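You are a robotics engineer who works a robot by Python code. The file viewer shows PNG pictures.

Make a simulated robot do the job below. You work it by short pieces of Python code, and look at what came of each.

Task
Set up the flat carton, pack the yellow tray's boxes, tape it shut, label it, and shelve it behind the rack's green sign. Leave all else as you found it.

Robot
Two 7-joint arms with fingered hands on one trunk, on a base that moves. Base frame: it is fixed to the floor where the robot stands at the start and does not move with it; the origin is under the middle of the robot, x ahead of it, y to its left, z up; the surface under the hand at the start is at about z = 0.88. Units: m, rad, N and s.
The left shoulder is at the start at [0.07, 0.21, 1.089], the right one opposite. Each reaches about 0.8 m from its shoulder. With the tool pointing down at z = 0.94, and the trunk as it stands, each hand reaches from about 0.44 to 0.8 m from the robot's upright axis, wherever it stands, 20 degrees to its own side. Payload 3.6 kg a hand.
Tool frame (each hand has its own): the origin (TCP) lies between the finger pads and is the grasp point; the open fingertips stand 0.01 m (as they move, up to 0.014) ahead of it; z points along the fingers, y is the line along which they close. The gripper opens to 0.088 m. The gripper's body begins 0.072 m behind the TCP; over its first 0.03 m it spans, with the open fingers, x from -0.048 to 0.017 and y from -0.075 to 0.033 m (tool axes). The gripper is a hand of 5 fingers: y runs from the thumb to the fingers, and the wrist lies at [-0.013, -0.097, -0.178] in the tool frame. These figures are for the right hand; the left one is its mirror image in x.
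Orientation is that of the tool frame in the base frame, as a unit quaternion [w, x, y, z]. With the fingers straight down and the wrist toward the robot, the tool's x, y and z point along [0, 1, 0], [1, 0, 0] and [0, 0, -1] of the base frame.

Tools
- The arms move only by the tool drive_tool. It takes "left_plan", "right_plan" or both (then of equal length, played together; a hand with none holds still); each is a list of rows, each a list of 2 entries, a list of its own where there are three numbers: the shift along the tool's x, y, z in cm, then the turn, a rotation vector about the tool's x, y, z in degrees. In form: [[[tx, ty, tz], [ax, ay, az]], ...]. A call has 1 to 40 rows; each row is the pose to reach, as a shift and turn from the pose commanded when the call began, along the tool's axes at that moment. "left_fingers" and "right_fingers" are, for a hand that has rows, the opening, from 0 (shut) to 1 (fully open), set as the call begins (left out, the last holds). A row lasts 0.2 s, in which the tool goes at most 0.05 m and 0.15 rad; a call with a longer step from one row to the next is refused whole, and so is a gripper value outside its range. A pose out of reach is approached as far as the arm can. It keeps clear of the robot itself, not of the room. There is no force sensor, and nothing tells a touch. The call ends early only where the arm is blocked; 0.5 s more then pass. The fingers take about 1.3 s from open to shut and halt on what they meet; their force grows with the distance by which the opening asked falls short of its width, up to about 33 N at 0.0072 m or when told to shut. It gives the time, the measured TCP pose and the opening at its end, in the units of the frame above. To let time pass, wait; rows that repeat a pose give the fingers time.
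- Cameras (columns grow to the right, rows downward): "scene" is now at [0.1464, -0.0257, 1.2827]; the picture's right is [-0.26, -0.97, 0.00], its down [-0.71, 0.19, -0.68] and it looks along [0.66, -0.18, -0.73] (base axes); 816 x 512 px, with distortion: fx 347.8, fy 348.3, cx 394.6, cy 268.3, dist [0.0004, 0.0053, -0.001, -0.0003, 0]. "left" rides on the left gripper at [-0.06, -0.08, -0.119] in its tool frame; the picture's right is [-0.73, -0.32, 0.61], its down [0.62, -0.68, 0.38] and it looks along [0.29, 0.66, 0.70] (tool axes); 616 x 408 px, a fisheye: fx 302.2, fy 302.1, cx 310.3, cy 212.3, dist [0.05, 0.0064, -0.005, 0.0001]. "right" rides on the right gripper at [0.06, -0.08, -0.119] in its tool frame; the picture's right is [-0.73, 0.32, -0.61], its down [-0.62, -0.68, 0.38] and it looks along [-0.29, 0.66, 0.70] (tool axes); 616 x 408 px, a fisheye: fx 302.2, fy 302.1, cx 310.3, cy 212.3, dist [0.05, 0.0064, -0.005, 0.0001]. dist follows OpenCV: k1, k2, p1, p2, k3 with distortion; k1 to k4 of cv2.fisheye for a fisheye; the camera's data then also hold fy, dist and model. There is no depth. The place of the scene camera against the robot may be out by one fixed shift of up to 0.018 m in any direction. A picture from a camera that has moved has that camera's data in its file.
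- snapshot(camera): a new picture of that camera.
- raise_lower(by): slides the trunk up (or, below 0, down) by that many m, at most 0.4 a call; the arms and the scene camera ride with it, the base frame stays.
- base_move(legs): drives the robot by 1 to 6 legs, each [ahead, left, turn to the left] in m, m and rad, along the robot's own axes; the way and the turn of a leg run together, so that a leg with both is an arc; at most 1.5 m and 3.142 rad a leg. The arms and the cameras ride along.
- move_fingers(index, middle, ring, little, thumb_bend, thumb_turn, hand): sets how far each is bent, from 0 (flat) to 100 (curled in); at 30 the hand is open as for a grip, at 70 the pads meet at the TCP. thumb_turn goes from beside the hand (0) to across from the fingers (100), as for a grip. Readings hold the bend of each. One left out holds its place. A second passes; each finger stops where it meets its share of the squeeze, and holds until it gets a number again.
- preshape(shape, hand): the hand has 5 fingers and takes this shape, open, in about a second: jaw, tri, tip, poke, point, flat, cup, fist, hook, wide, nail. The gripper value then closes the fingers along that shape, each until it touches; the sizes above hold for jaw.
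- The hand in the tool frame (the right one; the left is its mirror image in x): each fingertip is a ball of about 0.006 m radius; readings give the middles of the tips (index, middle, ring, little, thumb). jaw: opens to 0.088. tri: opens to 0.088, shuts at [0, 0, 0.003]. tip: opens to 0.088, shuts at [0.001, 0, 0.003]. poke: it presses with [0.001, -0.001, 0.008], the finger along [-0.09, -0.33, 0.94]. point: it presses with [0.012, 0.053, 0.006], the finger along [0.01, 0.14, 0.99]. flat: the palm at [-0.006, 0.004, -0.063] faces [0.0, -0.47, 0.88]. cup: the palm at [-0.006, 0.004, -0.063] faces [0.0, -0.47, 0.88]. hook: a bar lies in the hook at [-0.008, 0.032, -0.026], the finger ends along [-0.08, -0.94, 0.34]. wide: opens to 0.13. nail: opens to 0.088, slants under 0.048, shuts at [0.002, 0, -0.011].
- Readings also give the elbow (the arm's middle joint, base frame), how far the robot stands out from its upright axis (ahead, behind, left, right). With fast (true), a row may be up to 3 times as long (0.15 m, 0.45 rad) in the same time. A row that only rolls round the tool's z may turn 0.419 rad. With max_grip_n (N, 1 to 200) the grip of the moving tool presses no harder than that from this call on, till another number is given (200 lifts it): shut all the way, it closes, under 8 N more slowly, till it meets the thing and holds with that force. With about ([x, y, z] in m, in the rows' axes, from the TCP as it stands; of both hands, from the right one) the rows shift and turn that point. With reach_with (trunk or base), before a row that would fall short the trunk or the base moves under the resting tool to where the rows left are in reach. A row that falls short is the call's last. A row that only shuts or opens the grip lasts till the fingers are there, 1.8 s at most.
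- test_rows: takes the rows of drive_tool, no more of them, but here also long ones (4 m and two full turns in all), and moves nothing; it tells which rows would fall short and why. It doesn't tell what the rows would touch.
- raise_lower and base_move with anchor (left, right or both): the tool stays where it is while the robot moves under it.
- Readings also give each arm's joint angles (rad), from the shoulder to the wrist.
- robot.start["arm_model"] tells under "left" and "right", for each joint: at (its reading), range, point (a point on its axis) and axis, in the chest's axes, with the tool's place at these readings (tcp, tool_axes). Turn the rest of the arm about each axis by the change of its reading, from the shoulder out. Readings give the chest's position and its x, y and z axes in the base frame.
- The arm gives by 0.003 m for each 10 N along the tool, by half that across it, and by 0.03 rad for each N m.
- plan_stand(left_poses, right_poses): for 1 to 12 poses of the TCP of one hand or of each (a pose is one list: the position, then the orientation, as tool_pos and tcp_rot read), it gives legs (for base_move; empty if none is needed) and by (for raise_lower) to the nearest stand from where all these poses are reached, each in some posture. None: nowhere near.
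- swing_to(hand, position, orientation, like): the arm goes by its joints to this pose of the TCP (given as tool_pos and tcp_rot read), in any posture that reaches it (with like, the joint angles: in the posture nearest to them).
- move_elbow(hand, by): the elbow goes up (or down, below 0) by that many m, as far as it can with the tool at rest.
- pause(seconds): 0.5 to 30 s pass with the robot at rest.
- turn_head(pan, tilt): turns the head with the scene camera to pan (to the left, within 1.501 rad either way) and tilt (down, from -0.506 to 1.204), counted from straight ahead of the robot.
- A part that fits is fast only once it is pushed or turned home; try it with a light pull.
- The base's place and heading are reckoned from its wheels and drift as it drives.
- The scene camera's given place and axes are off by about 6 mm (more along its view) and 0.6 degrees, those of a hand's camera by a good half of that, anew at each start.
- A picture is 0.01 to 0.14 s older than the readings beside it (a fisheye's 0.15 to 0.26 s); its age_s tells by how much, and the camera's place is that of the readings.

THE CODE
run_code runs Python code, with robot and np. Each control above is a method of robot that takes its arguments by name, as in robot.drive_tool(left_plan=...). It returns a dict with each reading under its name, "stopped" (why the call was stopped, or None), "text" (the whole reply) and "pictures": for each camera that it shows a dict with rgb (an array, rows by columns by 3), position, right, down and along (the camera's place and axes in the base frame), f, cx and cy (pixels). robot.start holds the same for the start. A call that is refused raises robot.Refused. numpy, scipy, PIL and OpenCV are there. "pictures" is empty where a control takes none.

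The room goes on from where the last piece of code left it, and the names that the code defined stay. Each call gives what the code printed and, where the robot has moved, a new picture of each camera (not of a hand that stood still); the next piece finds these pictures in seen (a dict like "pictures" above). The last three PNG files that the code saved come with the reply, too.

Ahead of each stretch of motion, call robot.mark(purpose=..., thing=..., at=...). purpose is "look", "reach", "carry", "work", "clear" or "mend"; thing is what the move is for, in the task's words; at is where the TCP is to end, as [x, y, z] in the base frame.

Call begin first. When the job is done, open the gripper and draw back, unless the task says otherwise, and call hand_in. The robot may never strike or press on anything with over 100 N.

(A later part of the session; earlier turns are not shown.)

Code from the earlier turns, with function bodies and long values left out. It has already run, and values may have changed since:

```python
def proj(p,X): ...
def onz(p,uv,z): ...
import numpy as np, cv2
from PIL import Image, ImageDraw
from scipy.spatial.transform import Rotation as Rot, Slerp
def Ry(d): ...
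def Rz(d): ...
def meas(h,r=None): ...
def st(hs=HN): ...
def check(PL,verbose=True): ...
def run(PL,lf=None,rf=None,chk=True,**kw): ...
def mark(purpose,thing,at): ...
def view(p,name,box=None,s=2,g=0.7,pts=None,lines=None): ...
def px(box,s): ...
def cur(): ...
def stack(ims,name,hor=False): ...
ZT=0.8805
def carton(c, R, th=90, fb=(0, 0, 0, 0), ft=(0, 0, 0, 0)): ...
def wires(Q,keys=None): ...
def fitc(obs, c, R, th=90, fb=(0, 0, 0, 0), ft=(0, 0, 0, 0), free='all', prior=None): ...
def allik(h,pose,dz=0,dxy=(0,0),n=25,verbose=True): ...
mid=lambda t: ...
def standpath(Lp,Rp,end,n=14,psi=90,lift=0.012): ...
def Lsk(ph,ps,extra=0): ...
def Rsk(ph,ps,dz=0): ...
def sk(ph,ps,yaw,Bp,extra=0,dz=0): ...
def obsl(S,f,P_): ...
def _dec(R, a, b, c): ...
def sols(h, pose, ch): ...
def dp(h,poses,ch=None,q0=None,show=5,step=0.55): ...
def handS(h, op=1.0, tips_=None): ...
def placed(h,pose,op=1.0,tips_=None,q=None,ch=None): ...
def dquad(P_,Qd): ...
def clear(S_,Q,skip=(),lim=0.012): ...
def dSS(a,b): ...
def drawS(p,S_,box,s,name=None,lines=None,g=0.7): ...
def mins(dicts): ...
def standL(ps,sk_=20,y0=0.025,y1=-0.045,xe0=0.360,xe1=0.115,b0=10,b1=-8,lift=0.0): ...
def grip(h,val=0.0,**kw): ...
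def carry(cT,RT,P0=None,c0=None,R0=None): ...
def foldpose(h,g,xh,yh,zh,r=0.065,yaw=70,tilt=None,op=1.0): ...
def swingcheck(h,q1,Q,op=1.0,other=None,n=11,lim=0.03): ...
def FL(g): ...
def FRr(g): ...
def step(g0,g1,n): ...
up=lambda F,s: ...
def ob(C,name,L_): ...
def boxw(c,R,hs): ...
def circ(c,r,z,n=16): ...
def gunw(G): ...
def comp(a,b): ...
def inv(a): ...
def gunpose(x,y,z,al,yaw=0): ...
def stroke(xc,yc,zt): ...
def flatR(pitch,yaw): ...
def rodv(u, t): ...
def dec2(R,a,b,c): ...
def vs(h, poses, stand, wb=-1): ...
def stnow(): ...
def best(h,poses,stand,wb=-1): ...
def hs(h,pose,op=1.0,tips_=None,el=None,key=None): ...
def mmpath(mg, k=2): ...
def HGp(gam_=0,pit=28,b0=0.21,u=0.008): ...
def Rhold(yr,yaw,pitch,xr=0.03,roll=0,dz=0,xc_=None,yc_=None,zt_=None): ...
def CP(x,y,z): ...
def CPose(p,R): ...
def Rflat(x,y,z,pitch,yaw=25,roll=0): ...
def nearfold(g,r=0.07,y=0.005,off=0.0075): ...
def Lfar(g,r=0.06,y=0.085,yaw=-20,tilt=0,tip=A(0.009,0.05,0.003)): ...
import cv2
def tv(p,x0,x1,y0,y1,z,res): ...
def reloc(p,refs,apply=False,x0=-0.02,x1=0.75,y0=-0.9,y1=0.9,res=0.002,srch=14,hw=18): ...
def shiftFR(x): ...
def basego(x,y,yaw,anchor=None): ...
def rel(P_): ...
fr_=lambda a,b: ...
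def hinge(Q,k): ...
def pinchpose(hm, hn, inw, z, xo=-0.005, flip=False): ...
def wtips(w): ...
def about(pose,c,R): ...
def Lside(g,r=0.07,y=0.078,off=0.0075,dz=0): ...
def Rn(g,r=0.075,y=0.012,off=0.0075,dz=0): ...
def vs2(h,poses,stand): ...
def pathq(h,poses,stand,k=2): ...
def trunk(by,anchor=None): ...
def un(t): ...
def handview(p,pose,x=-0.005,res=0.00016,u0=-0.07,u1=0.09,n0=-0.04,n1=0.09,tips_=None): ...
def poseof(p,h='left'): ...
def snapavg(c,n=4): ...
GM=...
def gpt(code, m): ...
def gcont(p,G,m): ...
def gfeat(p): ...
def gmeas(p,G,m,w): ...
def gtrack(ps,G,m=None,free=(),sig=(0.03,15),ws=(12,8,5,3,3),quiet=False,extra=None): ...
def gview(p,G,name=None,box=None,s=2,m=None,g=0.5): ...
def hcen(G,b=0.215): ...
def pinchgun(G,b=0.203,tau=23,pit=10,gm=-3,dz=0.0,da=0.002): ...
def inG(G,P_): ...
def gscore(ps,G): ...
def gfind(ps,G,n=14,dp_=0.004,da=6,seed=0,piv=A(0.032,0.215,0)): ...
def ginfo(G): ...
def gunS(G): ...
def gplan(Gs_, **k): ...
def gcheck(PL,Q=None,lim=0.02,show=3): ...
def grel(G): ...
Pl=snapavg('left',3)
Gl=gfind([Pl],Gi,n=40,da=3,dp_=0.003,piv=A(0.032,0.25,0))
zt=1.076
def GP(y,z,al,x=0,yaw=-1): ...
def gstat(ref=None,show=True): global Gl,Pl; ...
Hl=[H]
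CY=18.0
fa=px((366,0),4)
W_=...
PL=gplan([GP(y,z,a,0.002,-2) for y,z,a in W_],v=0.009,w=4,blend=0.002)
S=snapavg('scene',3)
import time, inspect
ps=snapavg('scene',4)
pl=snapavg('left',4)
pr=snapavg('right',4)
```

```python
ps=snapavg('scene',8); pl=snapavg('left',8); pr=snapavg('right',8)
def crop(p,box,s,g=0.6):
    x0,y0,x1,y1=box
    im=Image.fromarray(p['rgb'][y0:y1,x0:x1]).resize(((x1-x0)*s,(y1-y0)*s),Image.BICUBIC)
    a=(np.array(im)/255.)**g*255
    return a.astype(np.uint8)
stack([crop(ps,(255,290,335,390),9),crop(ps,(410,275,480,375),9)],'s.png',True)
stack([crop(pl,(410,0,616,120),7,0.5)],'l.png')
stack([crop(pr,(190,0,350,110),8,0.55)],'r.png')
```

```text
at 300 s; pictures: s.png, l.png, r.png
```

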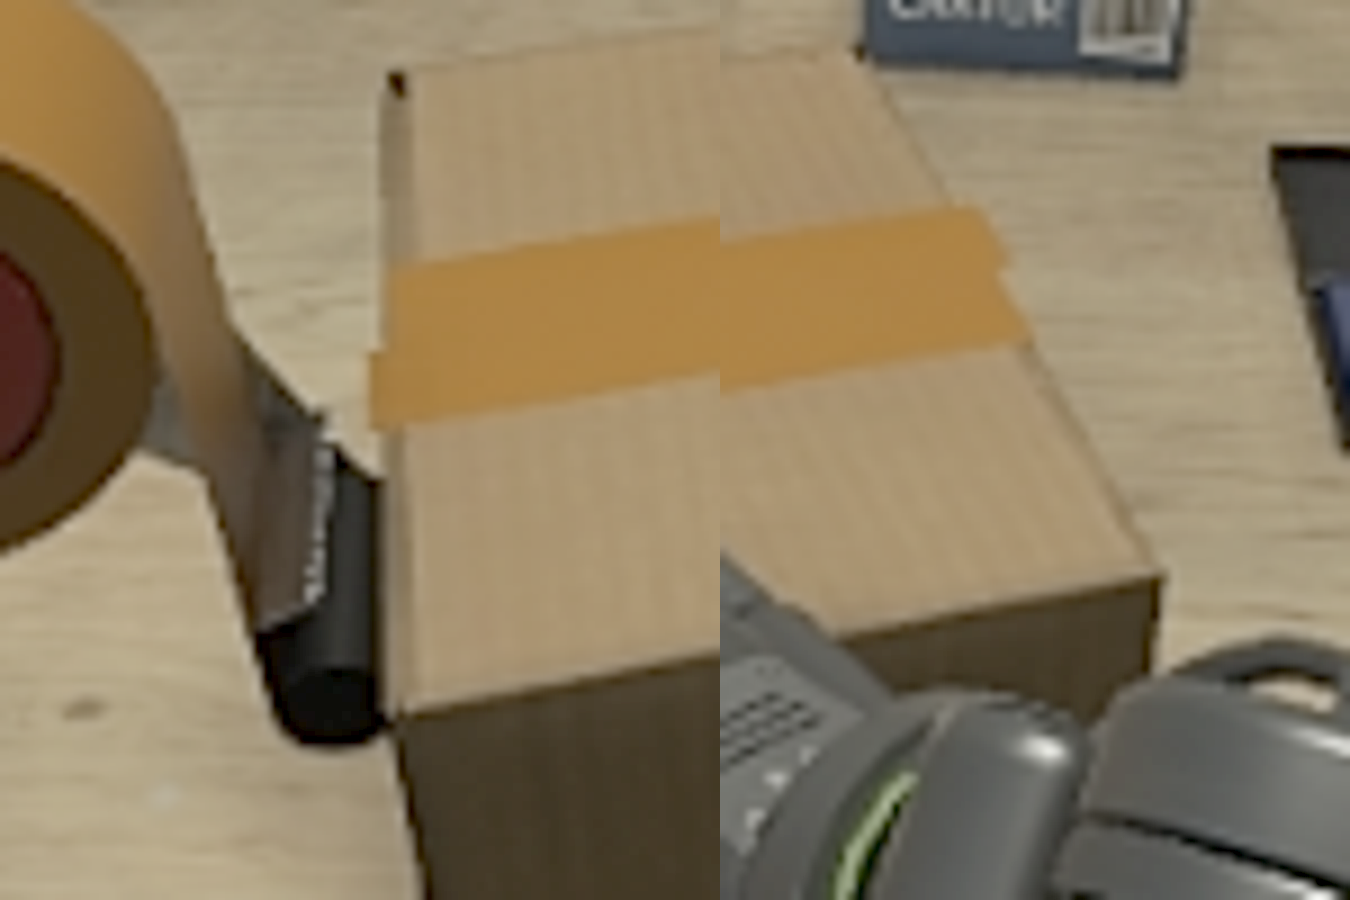

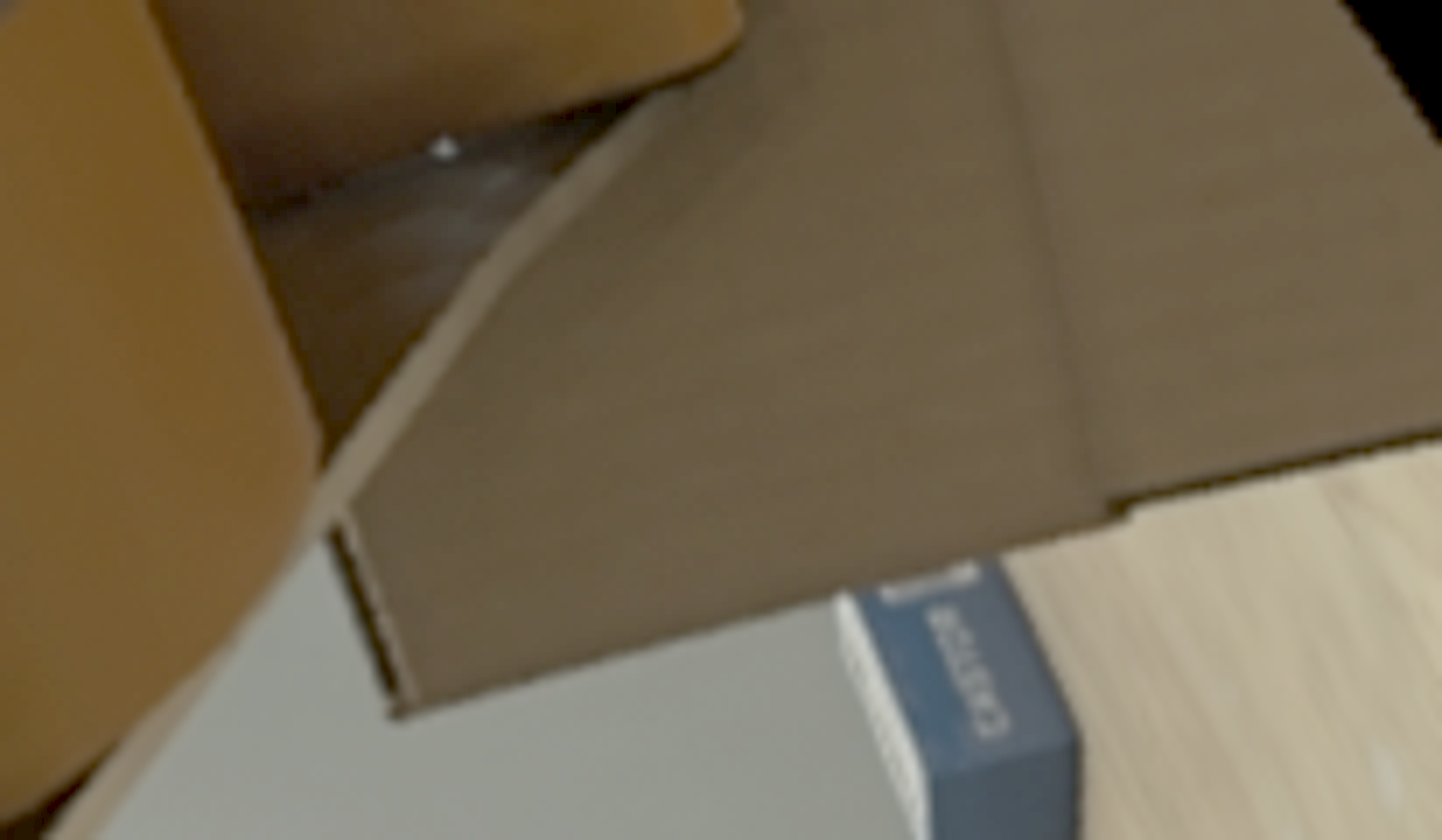

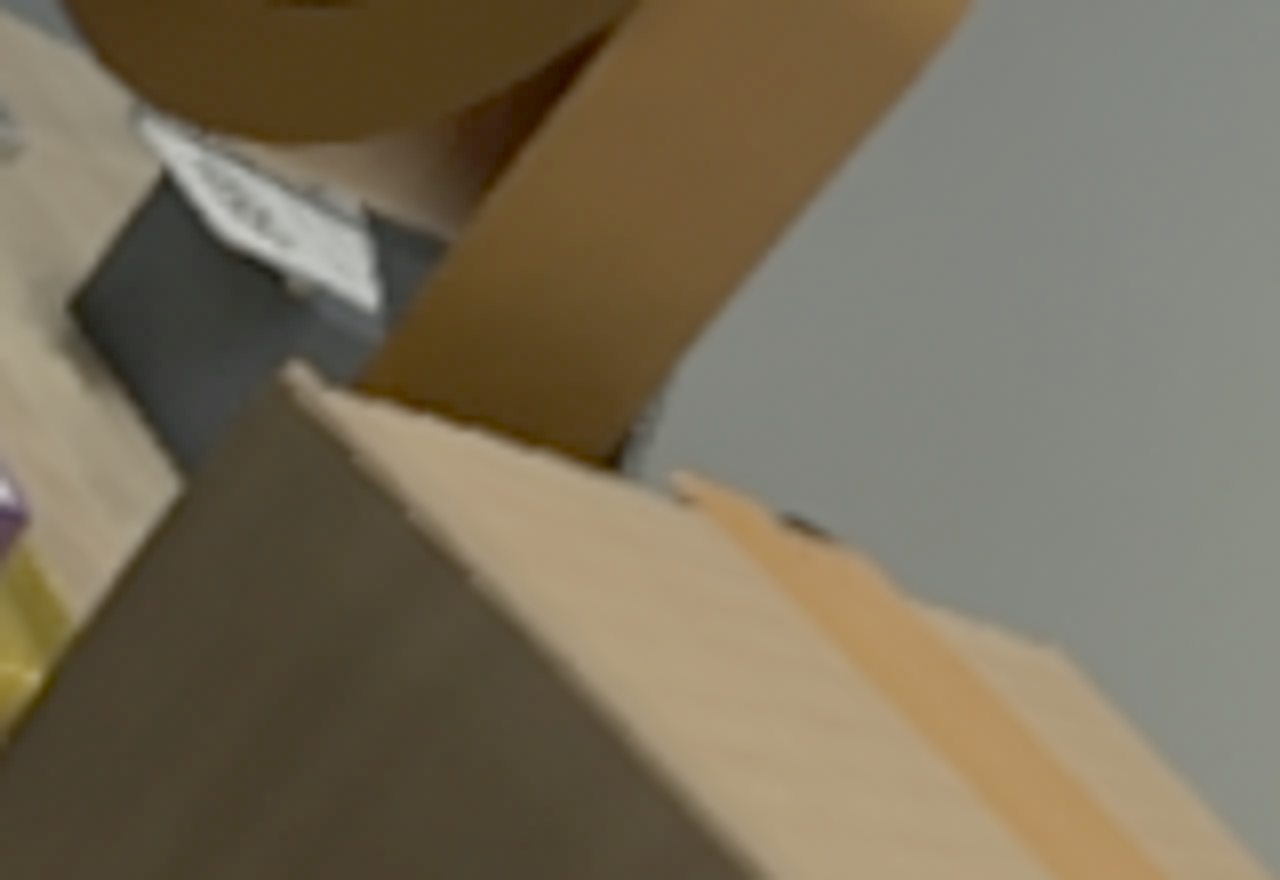

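```python
mark('look','tape on the carton end wall',meas('left')[0])
r=robot.turn_head(pan=0.85,tilt=0.55); 
ps=snapavg('scene',8)
print(ps['position'])
uv=proj(ps,CP(0,0.13,-0.03)); print(uv)
u,v=np.array(uv).ravel().astype(int)
stack([crop(ps,(u-70,v-60,u+50,v+70),8)],'s.png',True)
```

```text
[-0.3165 -0.0546  1.4754]
[[475.9131 341.3879]]
at 301 s; pictures: scene, s.png
```

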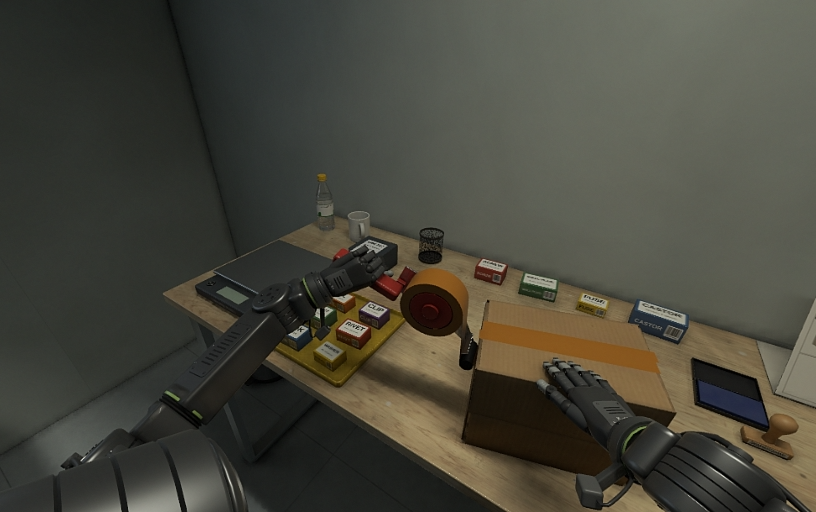

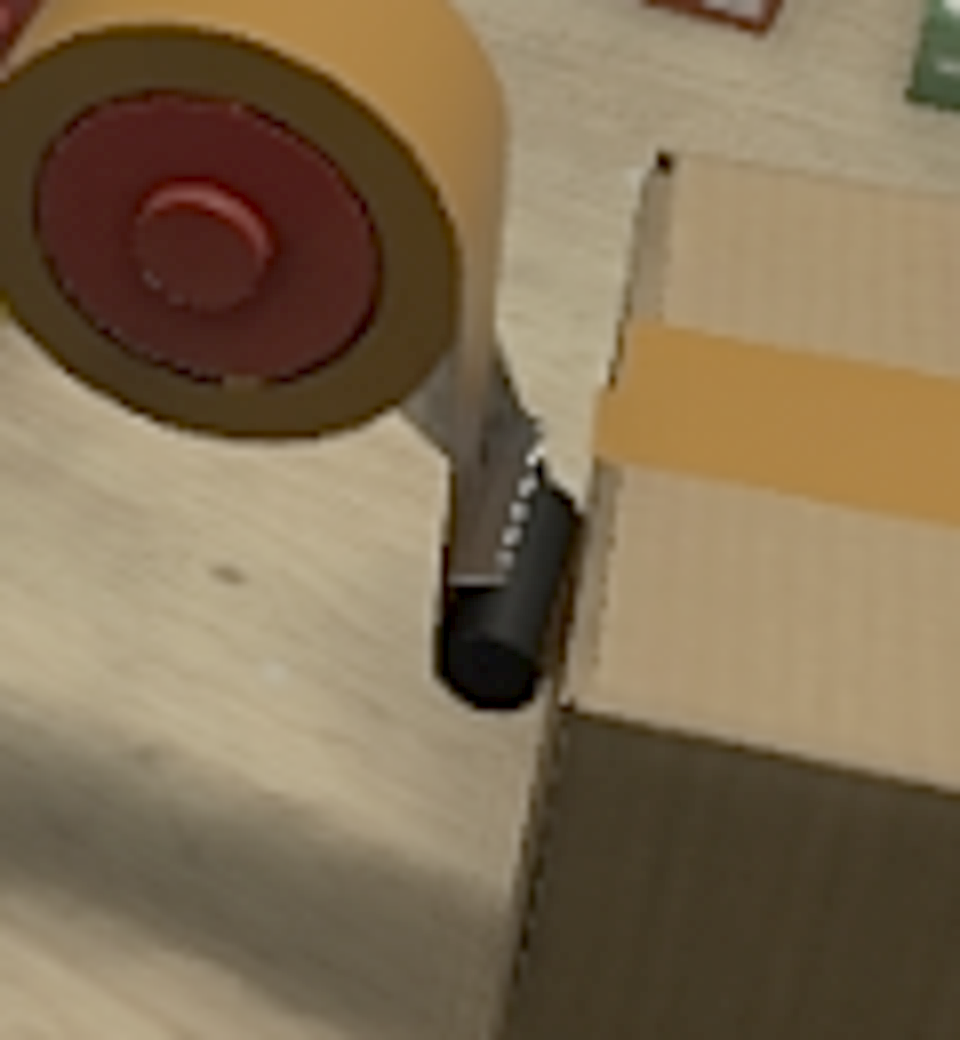

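```python
ps=snapavg('scene',24)
# rectify the left wall
def rect(p,o,ex,ez,nx,nz,st_):
    X,Z=np.meshgrid(np.arange(nx),np.arange(nz))
    P=o+X[...,None]*st_*ex+Z[...,None]*st_*ez
    uv=proj(p,P.reshape(-1,3)).reshape(nz,nx,2).astype(np.float32)
    return cv2.remap(p['rgb'],uv[...,0],uv[...,1],cv2.INTER_CUBIC)
import cv2
a=crop(ps,(455,295,500,445),7,0.55)
hsv=cv2.cvtColor(crop(ps,(455,295,500,445),7,1.0),cv2.COLOR_RGB2HSV)
sat=np.repeat(hsv[...,1:2],3,2)
b=crop(ps,(455,295,500,445),7,1.0).astype(float); rb=np.clip(((b[...,0]+2)/(b[...,2]+2)-1)*130,0,255).astype(np.uint8)
stack([a,sat,np.repeat(rb[...,None],3,2)],'s.png',True)
for v in range(305,440,4): print(v,[tuple(ps['rgb'][v,u]) for u in range(int(488-(v-300)*0.19)-4,int(488-(v-300)*0.19)+3)].__repr__().replace('np.uint8',''))
```

```text
305 [((126), (111), (82)), ((125), (112), (85)), ((72), (58), (34)), ((88), (72), (48)), ((92), (74), (49)), ((96), (77), (49)), ((116), (94), (63))]
309 [((132), (117), (86)), ((137), (122), (93)), ((90), (76), (50)), ((81), (66), (42)), ((89), (72), (48)), ((89), (71), (44)), ((103), (82), (52))]
313 [((135), (121), (87)), ((139), (125), (93)), ((113), (99), (70)), ((84), (68), (42)), ((95), (78), (52)), ((98), (79), (53)), ((100), (79), (51))]
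317 [((131), (116), (83)), ((135), (121), (89)), ((123), (109), (80)), ((75), (60), (33)), ((100), (83), (57)), ((104), (86), (58)), ((107), (87), (58))]
321 [((139), (125), (92)), ((140), (125), (94)), ((80), (62), (32)), ((103), (76), (42)), ((121), (87), (46)), ((121), (83), (38)), ((122), (84), (39))]
325 [((140), (126), (91)), ((148), (134), (101)), ((123), (107), (77)), ((72), (48), (15)), ((123), (87), (45)), ((130), (86), (35)), ((131), (84), (30))]
329 [((146), (128), (92)), ((141), (118), (81)), ((119), (91), (53)), ((84), (52), (12)), ((122), (84), (41)), ((126), (83), (34)), ((129), (83), (30))]
333 [((139), (121), (87)), ((145), (122), (84)), ((124), (91), (48)), ((121), (79), (30)), ((125), (80), (28)), ((126), (79), (27)), ((127), (80), (28))]
337 [((145), (129), (95)), ((147), (128), (93)), ((137), (112), (74)), ((119), (87), (45)), ((126), (86), (40)), ((125), (82), (33)), ((126), (81), (31))]
341 [((155), (145), (120)), ((147), (134), (108)), ((105), (92), (67)), ((65), (52), (29)), ((82), (66), (45)), ((82), (64), (40)), ((91), (70), (42))]
345 [((9), (8), (5)), ((5), (1), (0)), ((21), (14), (4)), ((54), (43), (28)), ((77), (63), (44)), ((84), (68), (45)), ((83), (64), (37))]
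349 [((9), (8), (7)), ((7), (5), (2)), ((11), (6), (0)), ((28), (19), (8)), ((63), (51), (35)), ((86), (71), (50)), ((86), (68), (44))]
353 [((9), (8), (6)), ((8), (5), (2)), ((15), (9), (3)), ((15), (6), (0)), ((45), (33), (18)), ((95), (80), (59)), ((95), (78), (53))]
357 [((8), (5), (2)), ((21), (14), (8)), ((17), (7), (0)), ((26), (15), (2)), ((90), (76), (57)), ((95), (78), (54)), ((93), (75), (48))]
361 [((7), (4), (1)), ((17), (11), (5)), ((21), (12), (4)), ((18), (8), (0)), ((88), (75), (57)), ((97), (80), (57)), ((95), (77), (51))]
365 [((2), (0), (0)), ((8), (3), (0)), ((32), (24), (15)), ((30), (20), (7)), ((50), (37), (19)), ((107), (89), (66)), ((110), (89), (62))]
369 [((44), (36), (22)), ((89), (79), (62)), ((99), (88), (69)), ((60), (48), (31)), ((38), (27), (13)), ((19), (9), (0)), ((22), (11), (0))]
373 [((99), (84), (59)), ((105), (90), (67)), ((82), (69), (50)), ((47), (37), (22)), ((28), (20), (8)), ((39), (31), (21)), ((28), (21), (12))]
377 [((107), (91), (65)), ((107), (92), (67)), ((93), (79), (58)), ((47), (35), (19)), ((38), (29), (16)), ((35), (28), (18)), ((27), (21), (11))]
381 [((111), (94), (68)), ((106), (89), (64)), ((114), (99), (77)), ((41), (29), (12)), ((39), (30), (18)), ((24), (18), (8)), ((23), (18), (9))]
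385 [((106), (90), (64)), ((105), (90), (64)), ((117), (103), (80)), ((60), (49), (31)), ((40), (31), (18)), ((22), (15), (6)), ((20), (14), (6))]
389 [((103), (88), (63)), ((108), (95), (71)), ((77), (65), (46)), ((41), (32), (18)), ((25), (18), (8)), ((15), (10), (2)), ((26), (21), (13))]
393 [((79), (67), (47)), ((83), (71), (51)), ((78), (67), (49)), ((48), (38), (24)), ((35), (28), (17)), ((12), (7), (0)), ((26), (20), (12))]
397 [((60), (50), (34)), ((55), (46), (29)), ((58), (48), (33)), ((51), (42), (28)), ((41), (33), (22)), ((14), (8), (0)), ((21), (16), (8))]
401 [((57), (47), (31)), ((55), (45), (29)), ((53), (44), (29)), ((49), (40), (26)), ((42), (35), (23)), ((20), (14), (5)), ((27), (22), (13))]
405 [((55), (45), (29)), ((50), (41), (25)), ((54), (44), (29)), ((42), (34), (21)), ((30), (23), (13)), ((26), (20), (11)), ((24), (18), (10))]
409 [((56), (46), (30)), ((57), (47), (31)), ((58), (48), (33)), ((45), (36), (22)), ((37), (29), (17)), ((28), (21), (11)), ((26), (20), (11))]
413 [((61), (51), (34)), ((61), (50), (33)), ((61), (50), (34)), ((51), (41), (28)), ((38), (30), (18)), ((17), (9), (0)), ((33), (25), (13))]
417 [((82), (69), (48)), ((79), (66), (46)), ((78), (66), (48)), ((70), (59), (43)), ((43), (33), (21)), ((15), (7), (0)), ((24), (15), (4))]
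421 [((91), (78), (55)), ((86), (73), (52)), ((79), (67), (49)), ((40), (31), (18)), ((19), (11), (1)), ((18), (10), (0)), ((47), (38), (26))]
425 [((100), (84), (59)), ((94), (78), (55)), ((87), (73), (51)), ((68), (55), (37)), ((31), (20), (7)), ((17), (8), (0)), ((31), (23), (12))]
429 [((105), (88), (62)), ((101), (84), (60)), ((97), (82), (60)), ((84), (71), (52)), ((36), (25), (10)), ((17), (7), (0)), ((44), (34), (22))]
433 [((91), (74), (50)), ((89), (72), (49)), ((94), (78), (55)), ((87), (73), (54)), ((37), (26), (11)), ((13), (4), (0)), ((30), (22), (12))]
437 [((106), (89), (62)), ((103), (86), (61)), ((87), (71), (49)), ((78), (64), (45)), ((59), (47), (33)), ((15), (6), (0)), ((20), (13), (4))]
at 301 s; pictures: s.png
```

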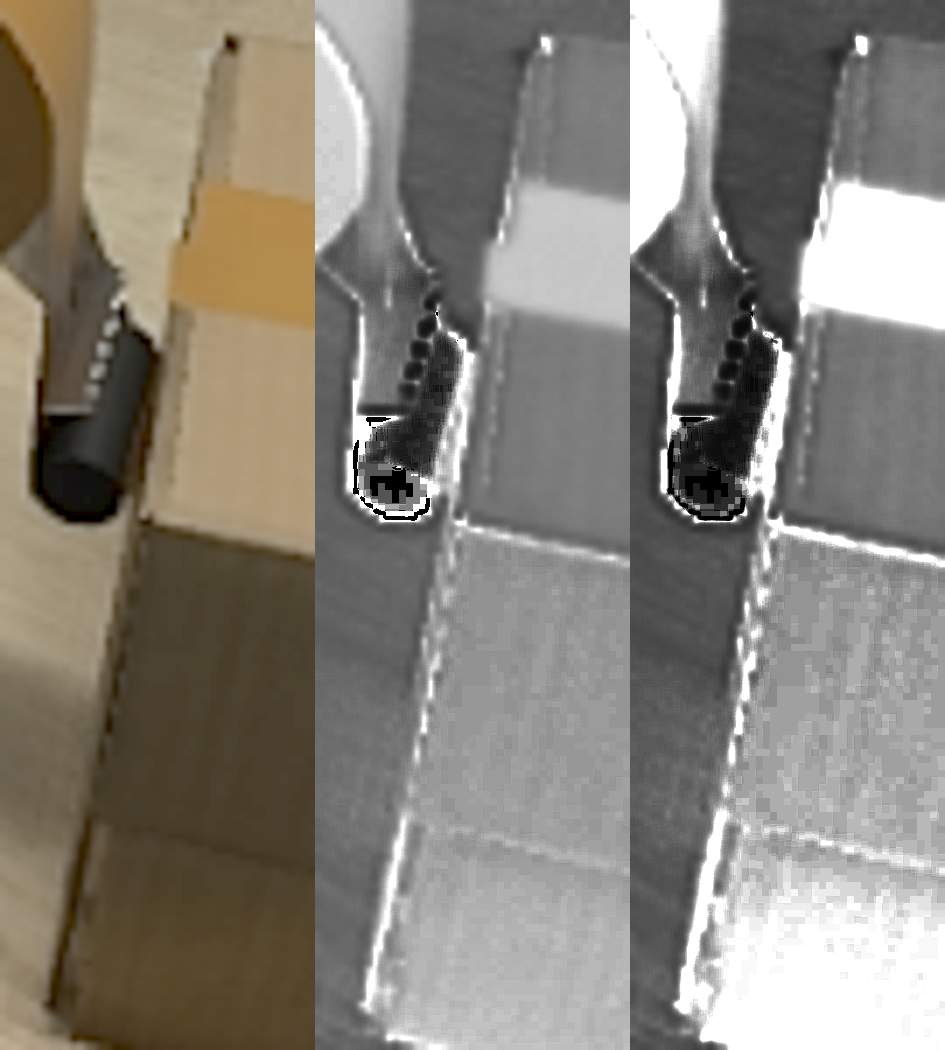

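```python
pl=snapavg('left',8)
leg=[CP(-0.024,0.131,0),CP(0.024,0.131,0),CP(0.024,0.131,-0.05),CP(-0.024,0.131,-0.05)]
wall=[CP(-0.09,0.131,0),CP(0.09,0.131,0),CP(0.09,0.131,-0.10),CP(-0.09,0.131,-0.10)]
print(np.round(proj(pl,np.array(leg))), np.round(proj(pl,np.array(wall))), rel(pl['position']))
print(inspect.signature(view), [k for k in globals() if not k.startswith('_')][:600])
```

```text
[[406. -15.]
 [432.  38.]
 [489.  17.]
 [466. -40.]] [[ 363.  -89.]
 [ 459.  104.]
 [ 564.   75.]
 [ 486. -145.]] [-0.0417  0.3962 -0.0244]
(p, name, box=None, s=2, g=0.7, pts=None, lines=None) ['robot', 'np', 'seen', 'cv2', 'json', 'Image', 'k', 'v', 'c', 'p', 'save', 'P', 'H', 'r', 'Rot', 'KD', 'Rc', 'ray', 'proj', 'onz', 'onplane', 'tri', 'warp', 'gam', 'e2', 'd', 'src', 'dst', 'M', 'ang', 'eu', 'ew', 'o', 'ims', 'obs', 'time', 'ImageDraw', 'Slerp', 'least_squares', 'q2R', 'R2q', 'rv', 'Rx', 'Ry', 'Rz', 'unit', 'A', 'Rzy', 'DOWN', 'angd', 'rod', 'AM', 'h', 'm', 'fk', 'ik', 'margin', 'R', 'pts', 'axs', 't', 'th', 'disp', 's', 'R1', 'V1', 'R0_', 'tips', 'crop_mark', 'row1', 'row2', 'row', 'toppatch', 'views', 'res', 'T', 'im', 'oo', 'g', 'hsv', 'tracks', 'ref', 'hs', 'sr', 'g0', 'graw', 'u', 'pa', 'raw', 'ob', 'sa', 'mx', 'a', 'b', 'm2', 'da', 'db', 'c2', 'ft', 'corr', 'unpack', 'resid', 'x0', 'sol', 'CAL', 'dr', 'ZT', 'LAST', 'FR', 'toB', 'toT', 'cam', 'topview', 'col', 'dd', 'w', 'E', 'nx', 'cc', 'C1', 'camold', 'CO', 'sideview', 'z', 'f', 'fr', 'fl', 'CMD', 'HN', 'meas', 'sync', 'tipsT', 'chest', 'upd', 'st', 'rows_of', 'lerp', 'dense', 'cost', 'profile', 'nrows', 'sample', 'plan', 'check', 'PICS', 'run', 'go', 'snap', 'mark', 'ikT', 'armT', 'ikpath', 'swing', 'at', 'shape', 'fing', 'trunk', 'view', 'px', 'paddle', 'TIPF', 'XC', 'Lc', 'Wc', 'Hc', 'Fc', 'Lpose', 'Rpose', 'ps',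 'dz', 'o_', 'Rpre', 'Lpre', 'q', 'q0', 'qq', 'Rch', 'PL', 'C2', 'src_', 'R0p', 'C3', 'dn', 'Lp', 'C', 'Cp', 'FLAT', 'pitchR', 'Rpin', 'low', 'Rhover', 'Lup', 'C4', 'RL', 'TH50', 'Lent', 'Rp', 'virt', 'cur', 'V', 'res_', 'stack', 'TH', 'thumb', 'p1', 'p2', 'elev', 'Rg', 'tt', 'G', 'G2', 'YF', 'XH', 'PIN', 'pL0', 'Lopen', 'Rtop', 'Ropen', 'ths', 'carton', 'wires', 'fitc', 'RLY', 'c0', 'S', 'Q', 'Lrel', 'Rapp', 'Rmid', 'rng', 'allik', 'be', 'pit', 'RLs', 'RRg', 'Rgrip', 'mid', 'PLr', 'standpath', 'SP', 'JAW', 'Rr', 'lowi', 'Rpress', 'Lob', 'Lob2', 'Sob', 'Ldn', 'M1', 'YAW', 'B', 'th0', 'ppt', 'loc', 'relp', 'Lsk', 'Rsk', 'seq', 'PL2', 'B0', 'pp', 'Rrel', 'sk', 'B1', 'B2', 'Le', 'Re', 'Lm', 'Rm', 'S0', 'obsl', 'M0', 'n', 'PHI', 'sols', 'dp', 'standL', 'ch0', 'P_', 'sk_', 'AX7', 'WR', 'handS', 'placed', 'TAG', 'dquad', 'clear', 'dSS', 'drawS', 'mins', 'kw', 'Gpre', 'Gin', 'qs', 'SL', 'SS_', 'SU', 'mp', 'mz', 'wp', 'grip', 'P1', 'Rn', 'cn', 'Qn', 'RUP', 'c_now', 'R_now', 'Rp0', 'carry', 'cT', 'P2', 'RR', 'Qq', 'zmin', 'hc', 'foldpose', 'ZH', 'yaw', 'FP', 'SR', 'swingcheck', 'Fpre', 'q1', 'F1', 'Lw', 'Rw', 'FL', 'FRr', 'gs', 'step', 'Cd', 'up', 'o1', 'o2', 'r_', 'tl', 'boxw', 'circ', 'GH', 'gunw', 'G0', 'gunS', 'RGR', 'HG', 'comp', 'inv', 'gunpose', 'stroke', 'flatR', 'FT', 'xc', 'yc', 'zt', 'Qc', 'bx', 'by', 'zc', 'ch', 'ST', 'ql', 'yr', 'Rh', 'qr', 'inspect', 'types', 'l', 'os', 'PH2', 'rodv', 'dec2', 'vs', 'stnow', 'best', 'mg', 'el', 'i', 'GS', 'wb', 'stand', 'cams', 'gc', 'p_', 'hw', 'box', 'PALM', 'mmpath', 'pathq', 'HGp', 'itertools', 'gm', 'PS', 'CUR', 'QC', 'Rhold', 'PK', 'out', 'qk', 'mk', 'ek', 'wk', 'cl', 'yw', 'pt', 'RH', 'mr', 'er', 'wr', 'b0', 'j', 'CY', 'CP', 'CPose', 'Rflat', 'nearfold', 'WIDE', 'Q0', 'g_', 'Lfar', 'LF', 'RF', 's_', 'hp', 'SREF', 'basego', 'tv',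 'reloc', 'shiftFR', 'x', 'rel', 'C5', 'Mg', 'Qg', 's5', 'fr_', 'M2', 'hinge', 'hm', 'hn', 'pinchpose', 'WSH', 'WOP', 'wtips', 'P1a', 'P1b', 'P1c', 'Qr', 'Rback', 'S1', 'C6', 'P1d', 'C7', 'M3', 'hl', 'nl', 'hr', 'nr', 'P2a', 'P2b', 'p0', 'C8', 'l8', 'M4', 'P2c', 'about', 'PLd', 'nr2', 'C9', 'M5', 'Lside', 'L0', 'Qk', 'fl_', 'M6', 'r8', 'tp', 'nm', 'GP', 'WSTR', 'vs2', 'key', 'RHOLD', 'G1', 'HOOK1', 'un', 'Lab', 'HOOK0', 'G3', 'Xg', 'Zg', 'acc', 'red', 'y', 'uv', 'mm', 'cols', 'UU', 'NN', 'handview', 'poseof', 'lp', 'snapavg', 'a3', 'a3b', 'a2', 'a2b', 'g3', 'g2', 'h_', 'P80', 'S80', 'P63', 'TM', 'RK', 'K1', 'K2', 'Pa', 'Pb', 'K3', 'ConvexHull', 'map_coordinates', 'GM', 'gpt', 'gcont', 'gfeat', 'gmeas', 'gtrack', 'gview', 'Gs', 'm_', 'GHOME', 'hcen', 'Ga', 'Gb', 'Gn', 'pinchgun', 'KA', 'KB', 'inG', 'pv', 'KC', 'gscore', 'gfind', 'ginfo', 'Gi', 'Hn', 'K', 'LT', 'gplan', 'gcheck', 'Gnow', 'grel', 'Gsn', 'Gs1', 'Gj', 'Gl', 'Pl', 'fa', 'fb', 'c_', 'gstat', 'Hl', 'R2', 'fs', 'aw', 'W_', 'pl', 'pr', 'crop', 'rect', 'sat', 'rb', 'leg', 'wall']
at 301 s; pictures: none, as the robot has not moved
```

```python
r=robot.turn_head(pan=1.35,tilt=0.55); 
ps=snapavg('scene',12)
print(rel(ps['position']))
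uv=proj(ps,CP(0,0.13,-0.03)); print(uv)
u,v=np.array(uv).ravel().astype(int)
stack([crop(ps,(u-100,v-70,min(816,u+50),min(512,v+70)),8)],'s.png',True)
```

```text
[-0.5024  0.1936  0.3995]
[[672.1809 412.0779]]
at 303 s; pictures: scene, s.png
```

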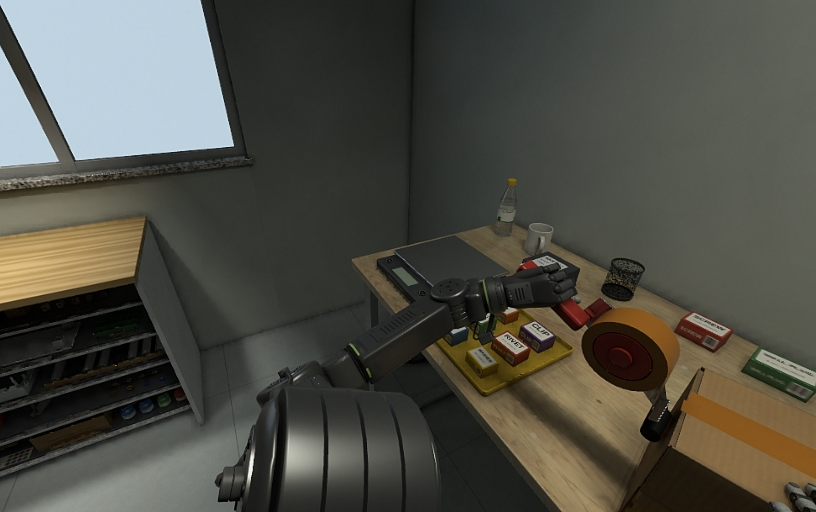

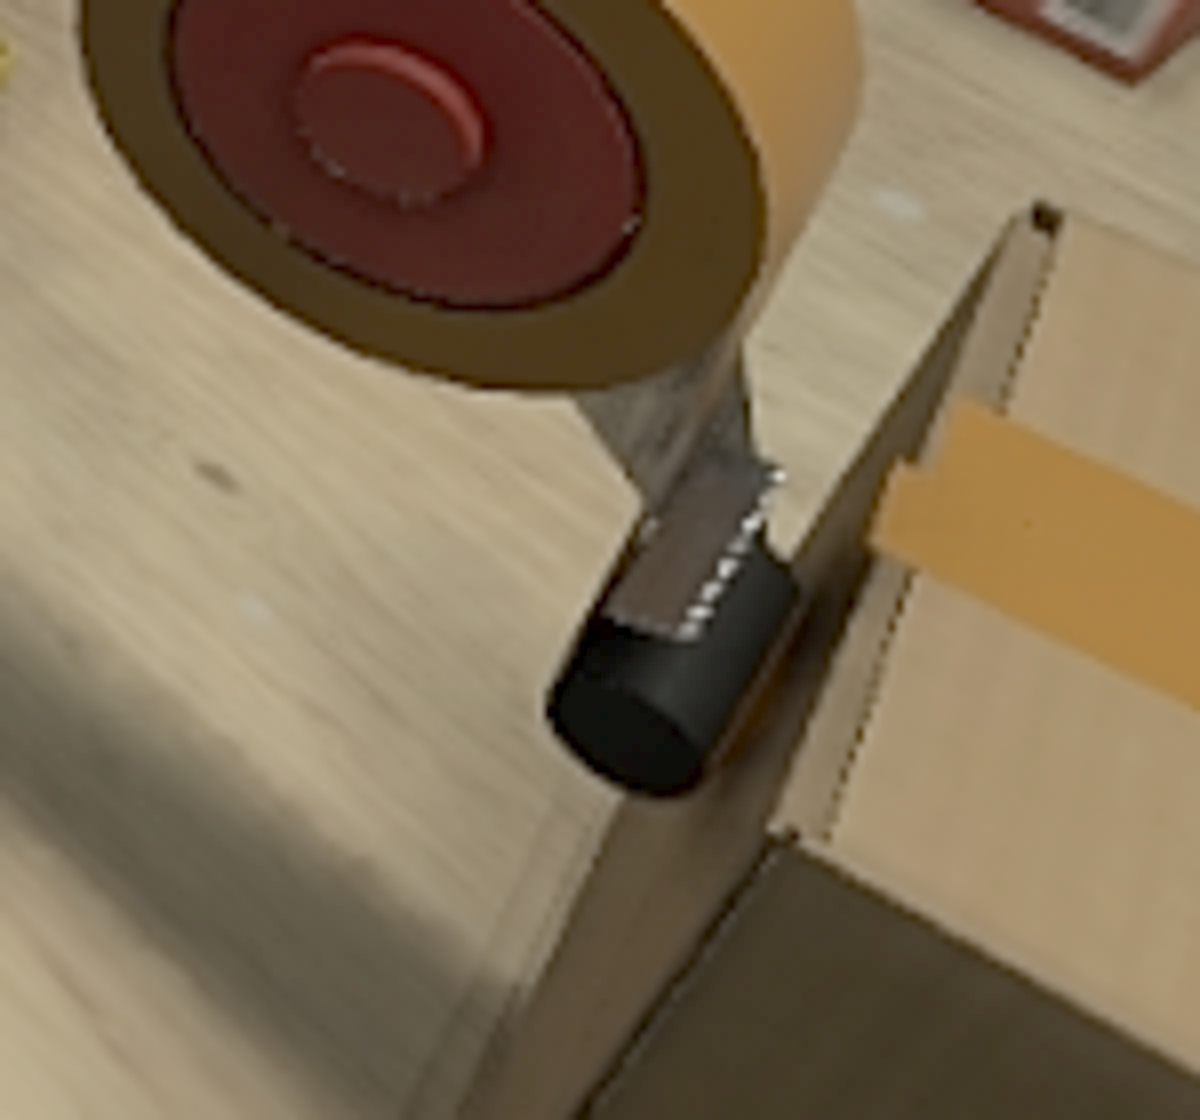

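```python
ps=snapavg('scene',30)
def crop2(p,box,s,g=0.6,lines=(),pts=()):
    a=crop(p,box,s,g); im=Image.fromarray(a); d=ImageDraw.Draw(im)
    f=lambda P:[((u-box[0]+0.5)*s,(v-box[1]+0.5)*s) for u,v in proj(p,np.array(P))]
    for L in lines: d.line(f(L),fill=(0,255,255),width=1)
    for P in pts:
        (x,y),=f([P]); d.ellipse([x-3,y-3,x+3,y+3],outline=(255,0,255))
    return np.array(im)
o=-0.005
L=[[CP(-0.024,0.131+o,z),CP(0.024,0.131+o,z)] for z in (0,-0.02,-0.04,-0.06,-0.08)]+[[CP(x,0.131+o,0),CP(x,0.131+o,-0.08)] for x in(-0.024,0.024)]+[[CP(-0.09,0.131+o,0),CP(0.09,0.131+o,0),CP(0.09,0.131+o,-0.1),CP(-0.09,0.131+o,-0.1),CP(-0.09,0.131+o,0)]]
b=(632,385,700,465)
stack([crop2(ps,b,11,0.45),crop2(ps,b,11,0.45,L)],'s.png',True)
print({k:(v if np.size(v)<12 else np.shape(v)) for k,v in GM.items()} if isinstance(GM,dict) else type(GM))
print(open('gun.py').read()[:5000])
```

```text
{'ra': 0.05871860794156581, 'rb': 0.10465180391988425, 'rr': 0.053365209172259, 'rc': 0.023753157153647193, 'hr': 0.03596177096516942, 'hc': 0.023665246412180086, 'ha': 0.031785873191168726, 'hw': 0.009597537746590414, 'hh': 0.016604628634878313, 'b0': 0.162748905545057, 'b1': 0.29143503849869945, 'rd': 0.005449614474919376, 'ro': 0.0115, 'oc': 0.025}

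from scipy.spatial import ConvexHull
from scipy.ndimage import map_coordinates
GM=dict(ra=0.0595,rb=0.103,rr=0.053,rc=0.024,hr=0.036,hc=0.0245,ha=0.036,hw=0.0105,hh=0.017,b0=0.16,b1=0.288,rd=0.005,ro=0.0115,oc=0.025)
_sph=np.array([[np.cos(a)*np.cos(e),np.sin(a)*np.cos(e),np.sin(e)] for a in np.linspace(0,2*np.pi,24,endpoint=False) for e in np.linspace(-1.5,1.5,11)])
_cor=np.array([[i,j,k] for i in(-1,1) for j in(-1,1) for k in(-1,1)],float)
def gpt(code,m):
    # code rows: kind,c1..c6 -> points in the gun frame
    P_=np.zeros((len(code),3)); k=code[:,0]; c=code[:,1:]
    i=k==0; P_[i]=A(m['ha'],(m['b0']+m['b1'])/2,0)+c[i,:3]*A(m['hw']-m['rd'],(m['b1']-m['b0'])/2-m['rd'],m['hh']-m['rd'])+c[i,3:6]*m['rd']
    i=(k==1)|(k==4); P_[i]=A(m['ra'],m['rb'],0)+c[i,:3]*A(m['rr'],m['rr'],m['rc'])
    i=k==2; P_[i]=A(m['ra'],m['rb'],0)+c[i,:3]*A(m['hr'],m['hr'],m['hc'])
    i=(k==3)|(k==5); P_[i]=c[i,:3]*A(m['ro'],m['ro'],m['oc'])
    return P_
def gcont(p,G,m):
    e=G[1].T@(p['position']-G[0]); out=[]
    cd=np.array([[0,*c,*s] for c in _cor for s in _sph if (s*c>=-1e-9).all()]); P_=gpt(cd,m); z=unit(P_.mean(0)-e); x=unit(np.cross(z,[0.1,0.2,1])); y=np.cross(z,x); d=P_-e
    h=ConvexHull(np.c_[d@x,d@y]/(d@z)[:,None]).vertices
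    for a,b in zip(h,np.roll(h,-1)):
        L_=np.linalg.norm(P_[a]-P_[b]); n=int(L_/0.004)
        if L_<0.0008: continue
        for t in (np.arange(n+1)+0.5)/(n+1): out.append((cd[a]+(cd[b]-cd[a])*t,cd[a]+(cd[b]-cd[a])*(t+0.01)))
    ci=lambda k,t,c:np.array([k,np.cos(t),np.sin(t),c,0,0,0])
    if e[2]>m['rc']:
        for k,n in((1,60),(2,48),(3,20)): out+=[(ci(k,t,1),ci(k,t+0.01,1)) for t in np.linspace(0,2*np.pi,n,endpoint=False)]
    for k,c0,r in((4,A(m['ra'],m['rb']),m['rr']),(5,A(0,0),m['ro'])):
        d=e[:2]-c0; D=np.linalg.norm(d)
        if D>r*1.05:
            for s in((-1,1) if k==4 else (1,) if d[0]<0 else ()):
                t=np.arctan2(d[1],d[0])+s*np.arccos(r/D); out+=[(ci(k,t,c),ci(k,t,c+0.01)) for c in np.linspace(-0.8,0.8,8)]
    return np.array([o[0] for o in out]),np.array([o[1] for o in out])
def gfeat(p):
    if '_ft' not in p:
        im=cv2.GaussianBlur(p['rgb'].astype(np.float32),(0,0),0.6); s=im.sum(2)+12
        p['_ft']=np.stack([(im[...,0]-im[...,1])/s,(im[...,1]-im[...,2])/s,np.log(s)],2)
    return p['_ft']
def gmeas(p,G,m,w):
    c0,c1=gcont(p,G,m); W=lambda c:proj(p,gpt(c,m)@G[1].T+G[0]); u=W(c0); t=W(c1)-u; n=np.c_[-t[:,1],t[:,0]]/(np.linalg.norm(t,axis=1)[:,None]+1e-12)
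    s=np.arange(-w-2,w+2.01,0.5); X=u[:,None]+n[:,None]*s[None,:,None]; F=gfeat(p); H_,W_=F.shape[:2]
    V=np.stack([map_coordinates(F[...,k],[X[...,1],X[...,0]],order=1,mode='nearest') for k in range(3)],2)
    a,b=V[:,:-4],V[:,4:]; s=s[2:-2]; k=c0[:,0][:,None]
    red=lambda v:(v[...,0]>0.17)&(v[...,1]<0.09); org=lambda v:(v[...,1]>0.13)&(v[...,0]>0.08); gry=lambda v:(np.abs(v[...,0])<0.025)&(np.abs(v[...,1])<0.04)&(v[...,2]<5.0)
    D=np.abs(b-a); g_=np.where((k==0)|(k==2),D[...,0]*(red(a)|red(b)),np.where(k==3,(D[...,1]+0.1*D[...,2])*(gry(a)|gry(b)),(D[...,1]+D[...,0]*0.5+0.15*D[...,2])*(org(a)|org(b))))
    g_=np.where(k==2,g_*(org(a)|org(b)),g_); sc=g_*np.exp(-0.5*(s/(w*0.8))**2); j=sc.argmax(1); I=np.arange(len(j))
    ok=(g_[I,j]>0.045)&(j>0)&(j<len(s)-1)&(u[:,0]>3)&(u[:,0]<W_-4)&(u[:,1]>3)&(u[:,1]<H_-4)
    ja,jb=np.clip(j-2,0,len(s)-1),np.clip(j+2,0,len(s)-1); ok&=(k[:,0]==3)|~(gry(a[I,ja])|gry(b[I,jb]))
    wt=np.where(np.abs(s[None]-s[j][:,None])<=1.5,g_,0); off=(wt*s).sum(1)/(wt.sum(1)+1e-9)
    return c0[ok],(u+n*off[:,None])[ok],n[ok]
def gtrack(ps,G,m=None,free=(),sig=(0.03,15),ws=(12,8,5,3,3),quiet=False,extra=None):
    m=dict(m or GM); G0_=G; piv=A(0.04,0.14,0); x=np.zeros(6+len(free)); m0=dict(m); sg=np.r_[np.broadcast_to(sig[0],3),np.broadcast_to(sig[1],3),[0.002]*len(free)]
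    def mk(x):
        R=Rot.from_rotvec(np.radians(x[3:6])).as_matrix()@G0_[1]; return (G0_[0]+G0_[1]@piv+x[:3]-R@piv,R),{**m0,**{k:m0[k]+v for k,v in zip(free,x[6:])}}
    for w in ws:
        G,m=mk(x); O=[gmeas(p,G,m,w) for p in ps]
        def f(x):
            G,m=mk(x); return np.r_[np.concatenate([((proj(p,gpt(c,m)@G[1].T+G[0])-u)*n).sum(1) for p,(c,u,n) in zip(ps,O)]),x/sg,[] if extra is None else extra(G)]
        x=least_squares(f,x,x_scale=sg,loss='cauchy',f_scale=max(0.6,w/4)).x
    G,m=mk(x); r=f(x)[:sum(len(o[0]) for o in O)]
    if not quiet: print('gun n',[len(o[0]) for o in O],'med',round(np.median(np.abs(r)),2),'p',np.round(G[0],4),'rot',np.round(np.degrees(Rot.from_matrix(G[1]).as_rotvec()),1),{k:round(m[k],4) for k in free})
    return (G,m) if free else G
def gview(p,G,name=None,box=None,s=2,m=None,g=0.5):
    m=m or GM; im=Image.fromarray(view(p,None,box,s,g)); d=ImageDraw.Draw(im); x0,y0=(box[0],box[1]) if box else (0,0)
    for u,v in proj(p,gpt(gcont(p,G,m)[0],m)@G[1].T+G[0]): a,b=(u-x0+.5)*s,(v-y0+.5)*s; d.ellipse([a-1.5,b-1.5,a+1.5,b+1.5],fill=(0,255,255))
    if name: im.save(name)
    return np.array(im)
at 303 s; pictures: s.png
```

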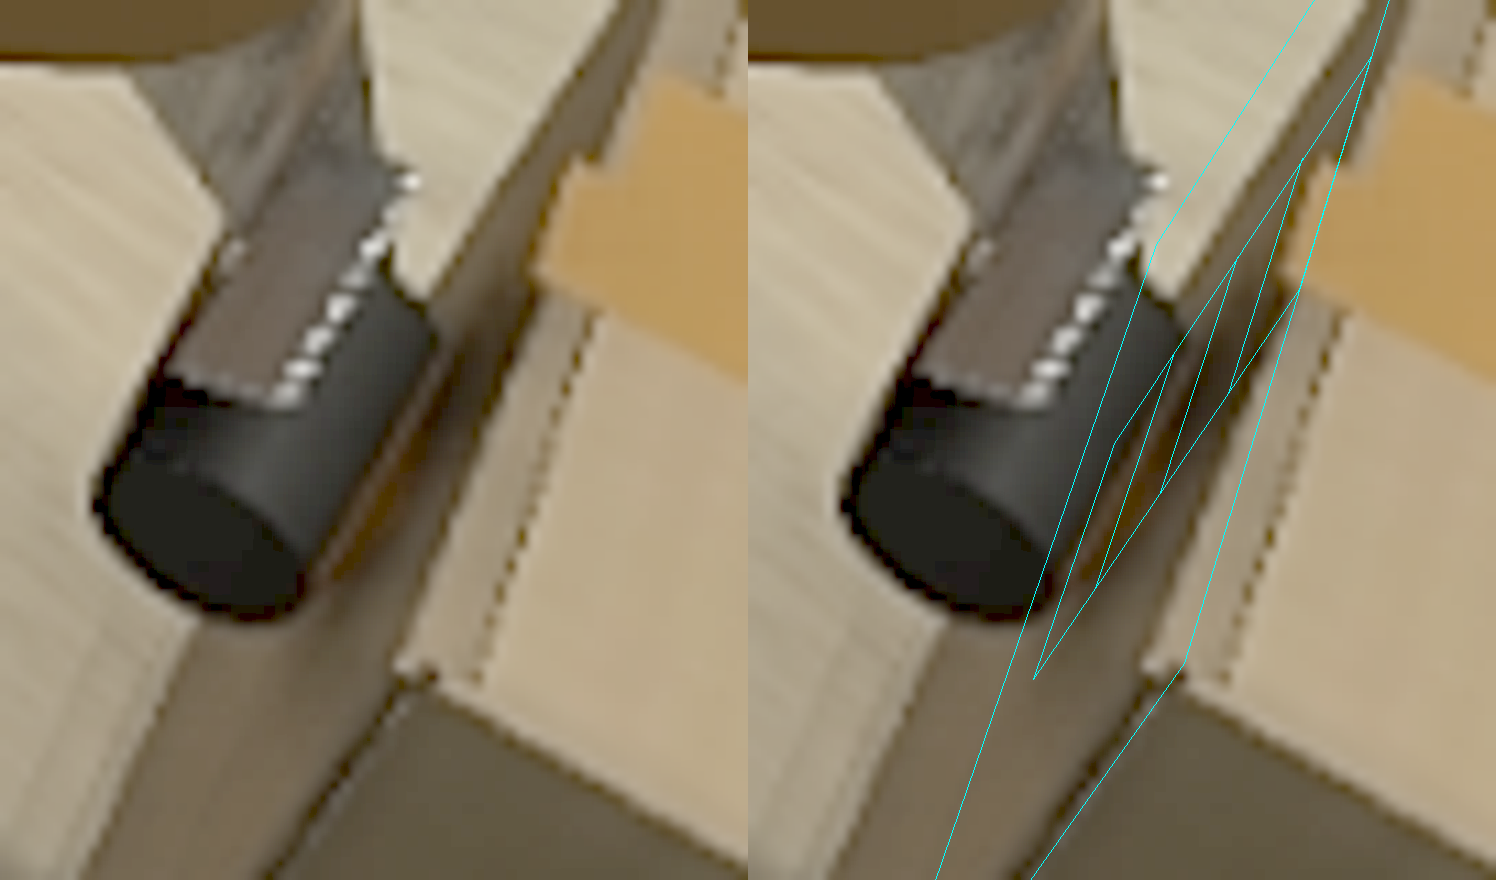

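```python
gstat()
H=Hl[0]
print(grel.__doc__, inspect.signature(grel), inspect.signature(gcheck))
G=Gl; Rr_=Rz(-CY)@G[1]@Ry(90); print('gun angles',np.round(Rot.from_matrix(Rr_).as_euler('xyz',degrees=True),1))
print([ (round(j['range'][0],2),round(j['range'][1],2)) for j in robot.start['arm_model']['left']['joints']] if 'joints' in robot.start['arm_model']['left'] else robot.start['arm_model']['left'].keys())
PL=gplan([GP(0.1375,-0.058,18,x=-0.002,yaw=-2),GP(0.1375,-0.006,14,x=-0.002,yaw=-2)],v=0.012,w=3,blend=0.003)
print(len(PL['left'])); print(gcheck(PL)); print(check(PL))
```

```text
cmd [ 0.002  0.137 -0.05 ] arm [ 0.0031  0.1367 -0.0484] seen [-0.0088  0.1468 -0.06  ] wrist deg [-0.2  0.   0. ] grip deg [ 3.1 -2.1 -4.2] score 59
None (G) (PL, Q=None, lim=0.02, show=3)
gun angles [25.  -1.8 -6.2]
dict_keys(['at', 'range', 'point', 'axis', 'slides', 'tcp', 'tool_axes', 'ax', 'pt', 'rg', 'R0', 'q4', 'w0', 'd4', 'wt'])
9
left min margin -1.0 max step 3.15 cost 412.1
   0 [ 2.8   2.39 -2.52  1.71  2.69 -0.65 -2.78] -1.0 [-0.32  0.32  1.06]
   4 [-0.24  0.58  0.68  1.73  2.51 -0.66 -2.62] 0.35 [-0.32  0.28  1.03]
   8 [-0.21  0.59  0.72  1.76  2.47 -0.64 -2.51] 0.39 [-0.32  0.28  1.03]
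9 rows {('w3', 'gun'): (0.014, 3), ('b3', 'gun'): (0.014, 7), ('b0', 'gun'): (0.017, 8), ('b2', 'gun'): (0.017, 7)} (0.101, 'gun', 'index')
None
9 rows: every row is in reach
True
at 303 s; pictures: scene
```

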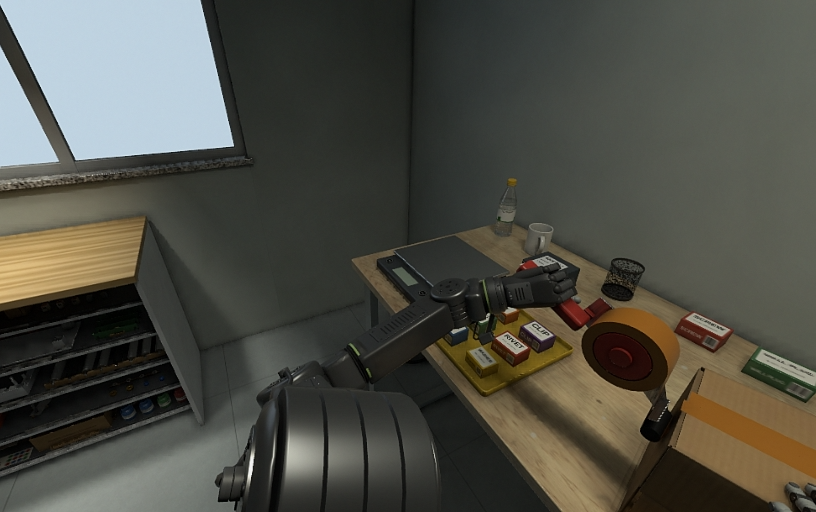

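```python
PL=gplan([GP(0.140,-0.056,16,x=-0.003,yaw=-2.5),GP(0.139,-0.006,6,x=-0.001,yaw=-2)],v=0.010,w=3,blend=0.003)
print(len(PL['left']),check(PL))
mark('mend','tape leg on the carton end wall',PL['left'][-1][0])
run(PL); gstat(); st()
ps=snapavg('scene',12)
b=(600,350,740,480)
stack([crop2(ps,b,8,0.5)],'s.png',True)
```

```text
10 rows: every row is in reach
10 True
cmd [-0.001  0.139 -0.006] arm [-0.0008  0.1413 -0.0096] seen [-0.0031  0.1426 -0.0169] wrist deg [ 0.5 -0.1 -0.2] grip deg [ 2.4  0.3 -0.4] score 62
left p [0.1309 0.3018 1.1367] err mm [ 0.5  1.7 -1.7] deg [ 0.5  0.1 -0.2] w 0.0145 bend [85.0, 91.0, 90.0, 88.0, 81.0, 87.0] 
   q [2.889, 2.562, -2.466, 1.667, 2.787, -0.686, -2.742] elbow [-0.327  0.278  1.023]
right p [ 0.0686 -0.089   1.0308] err mm [1.3 2.7 6. ] deg [ 1.9 -2.9 -0.3] w 0.0 bend [0.0, 0.0, 0.0, 0.0, 32.0, 0.0] 
   q [1.206, 0.297, -1.477, 1.758, 0.586, -0.817, 0.796] elbow [-0.185 -0.446  1.16 ]
chest [-0.4551 -0.0902  1.2682] t 305.4
at 305 s; pictures: scene, left, s.png
```

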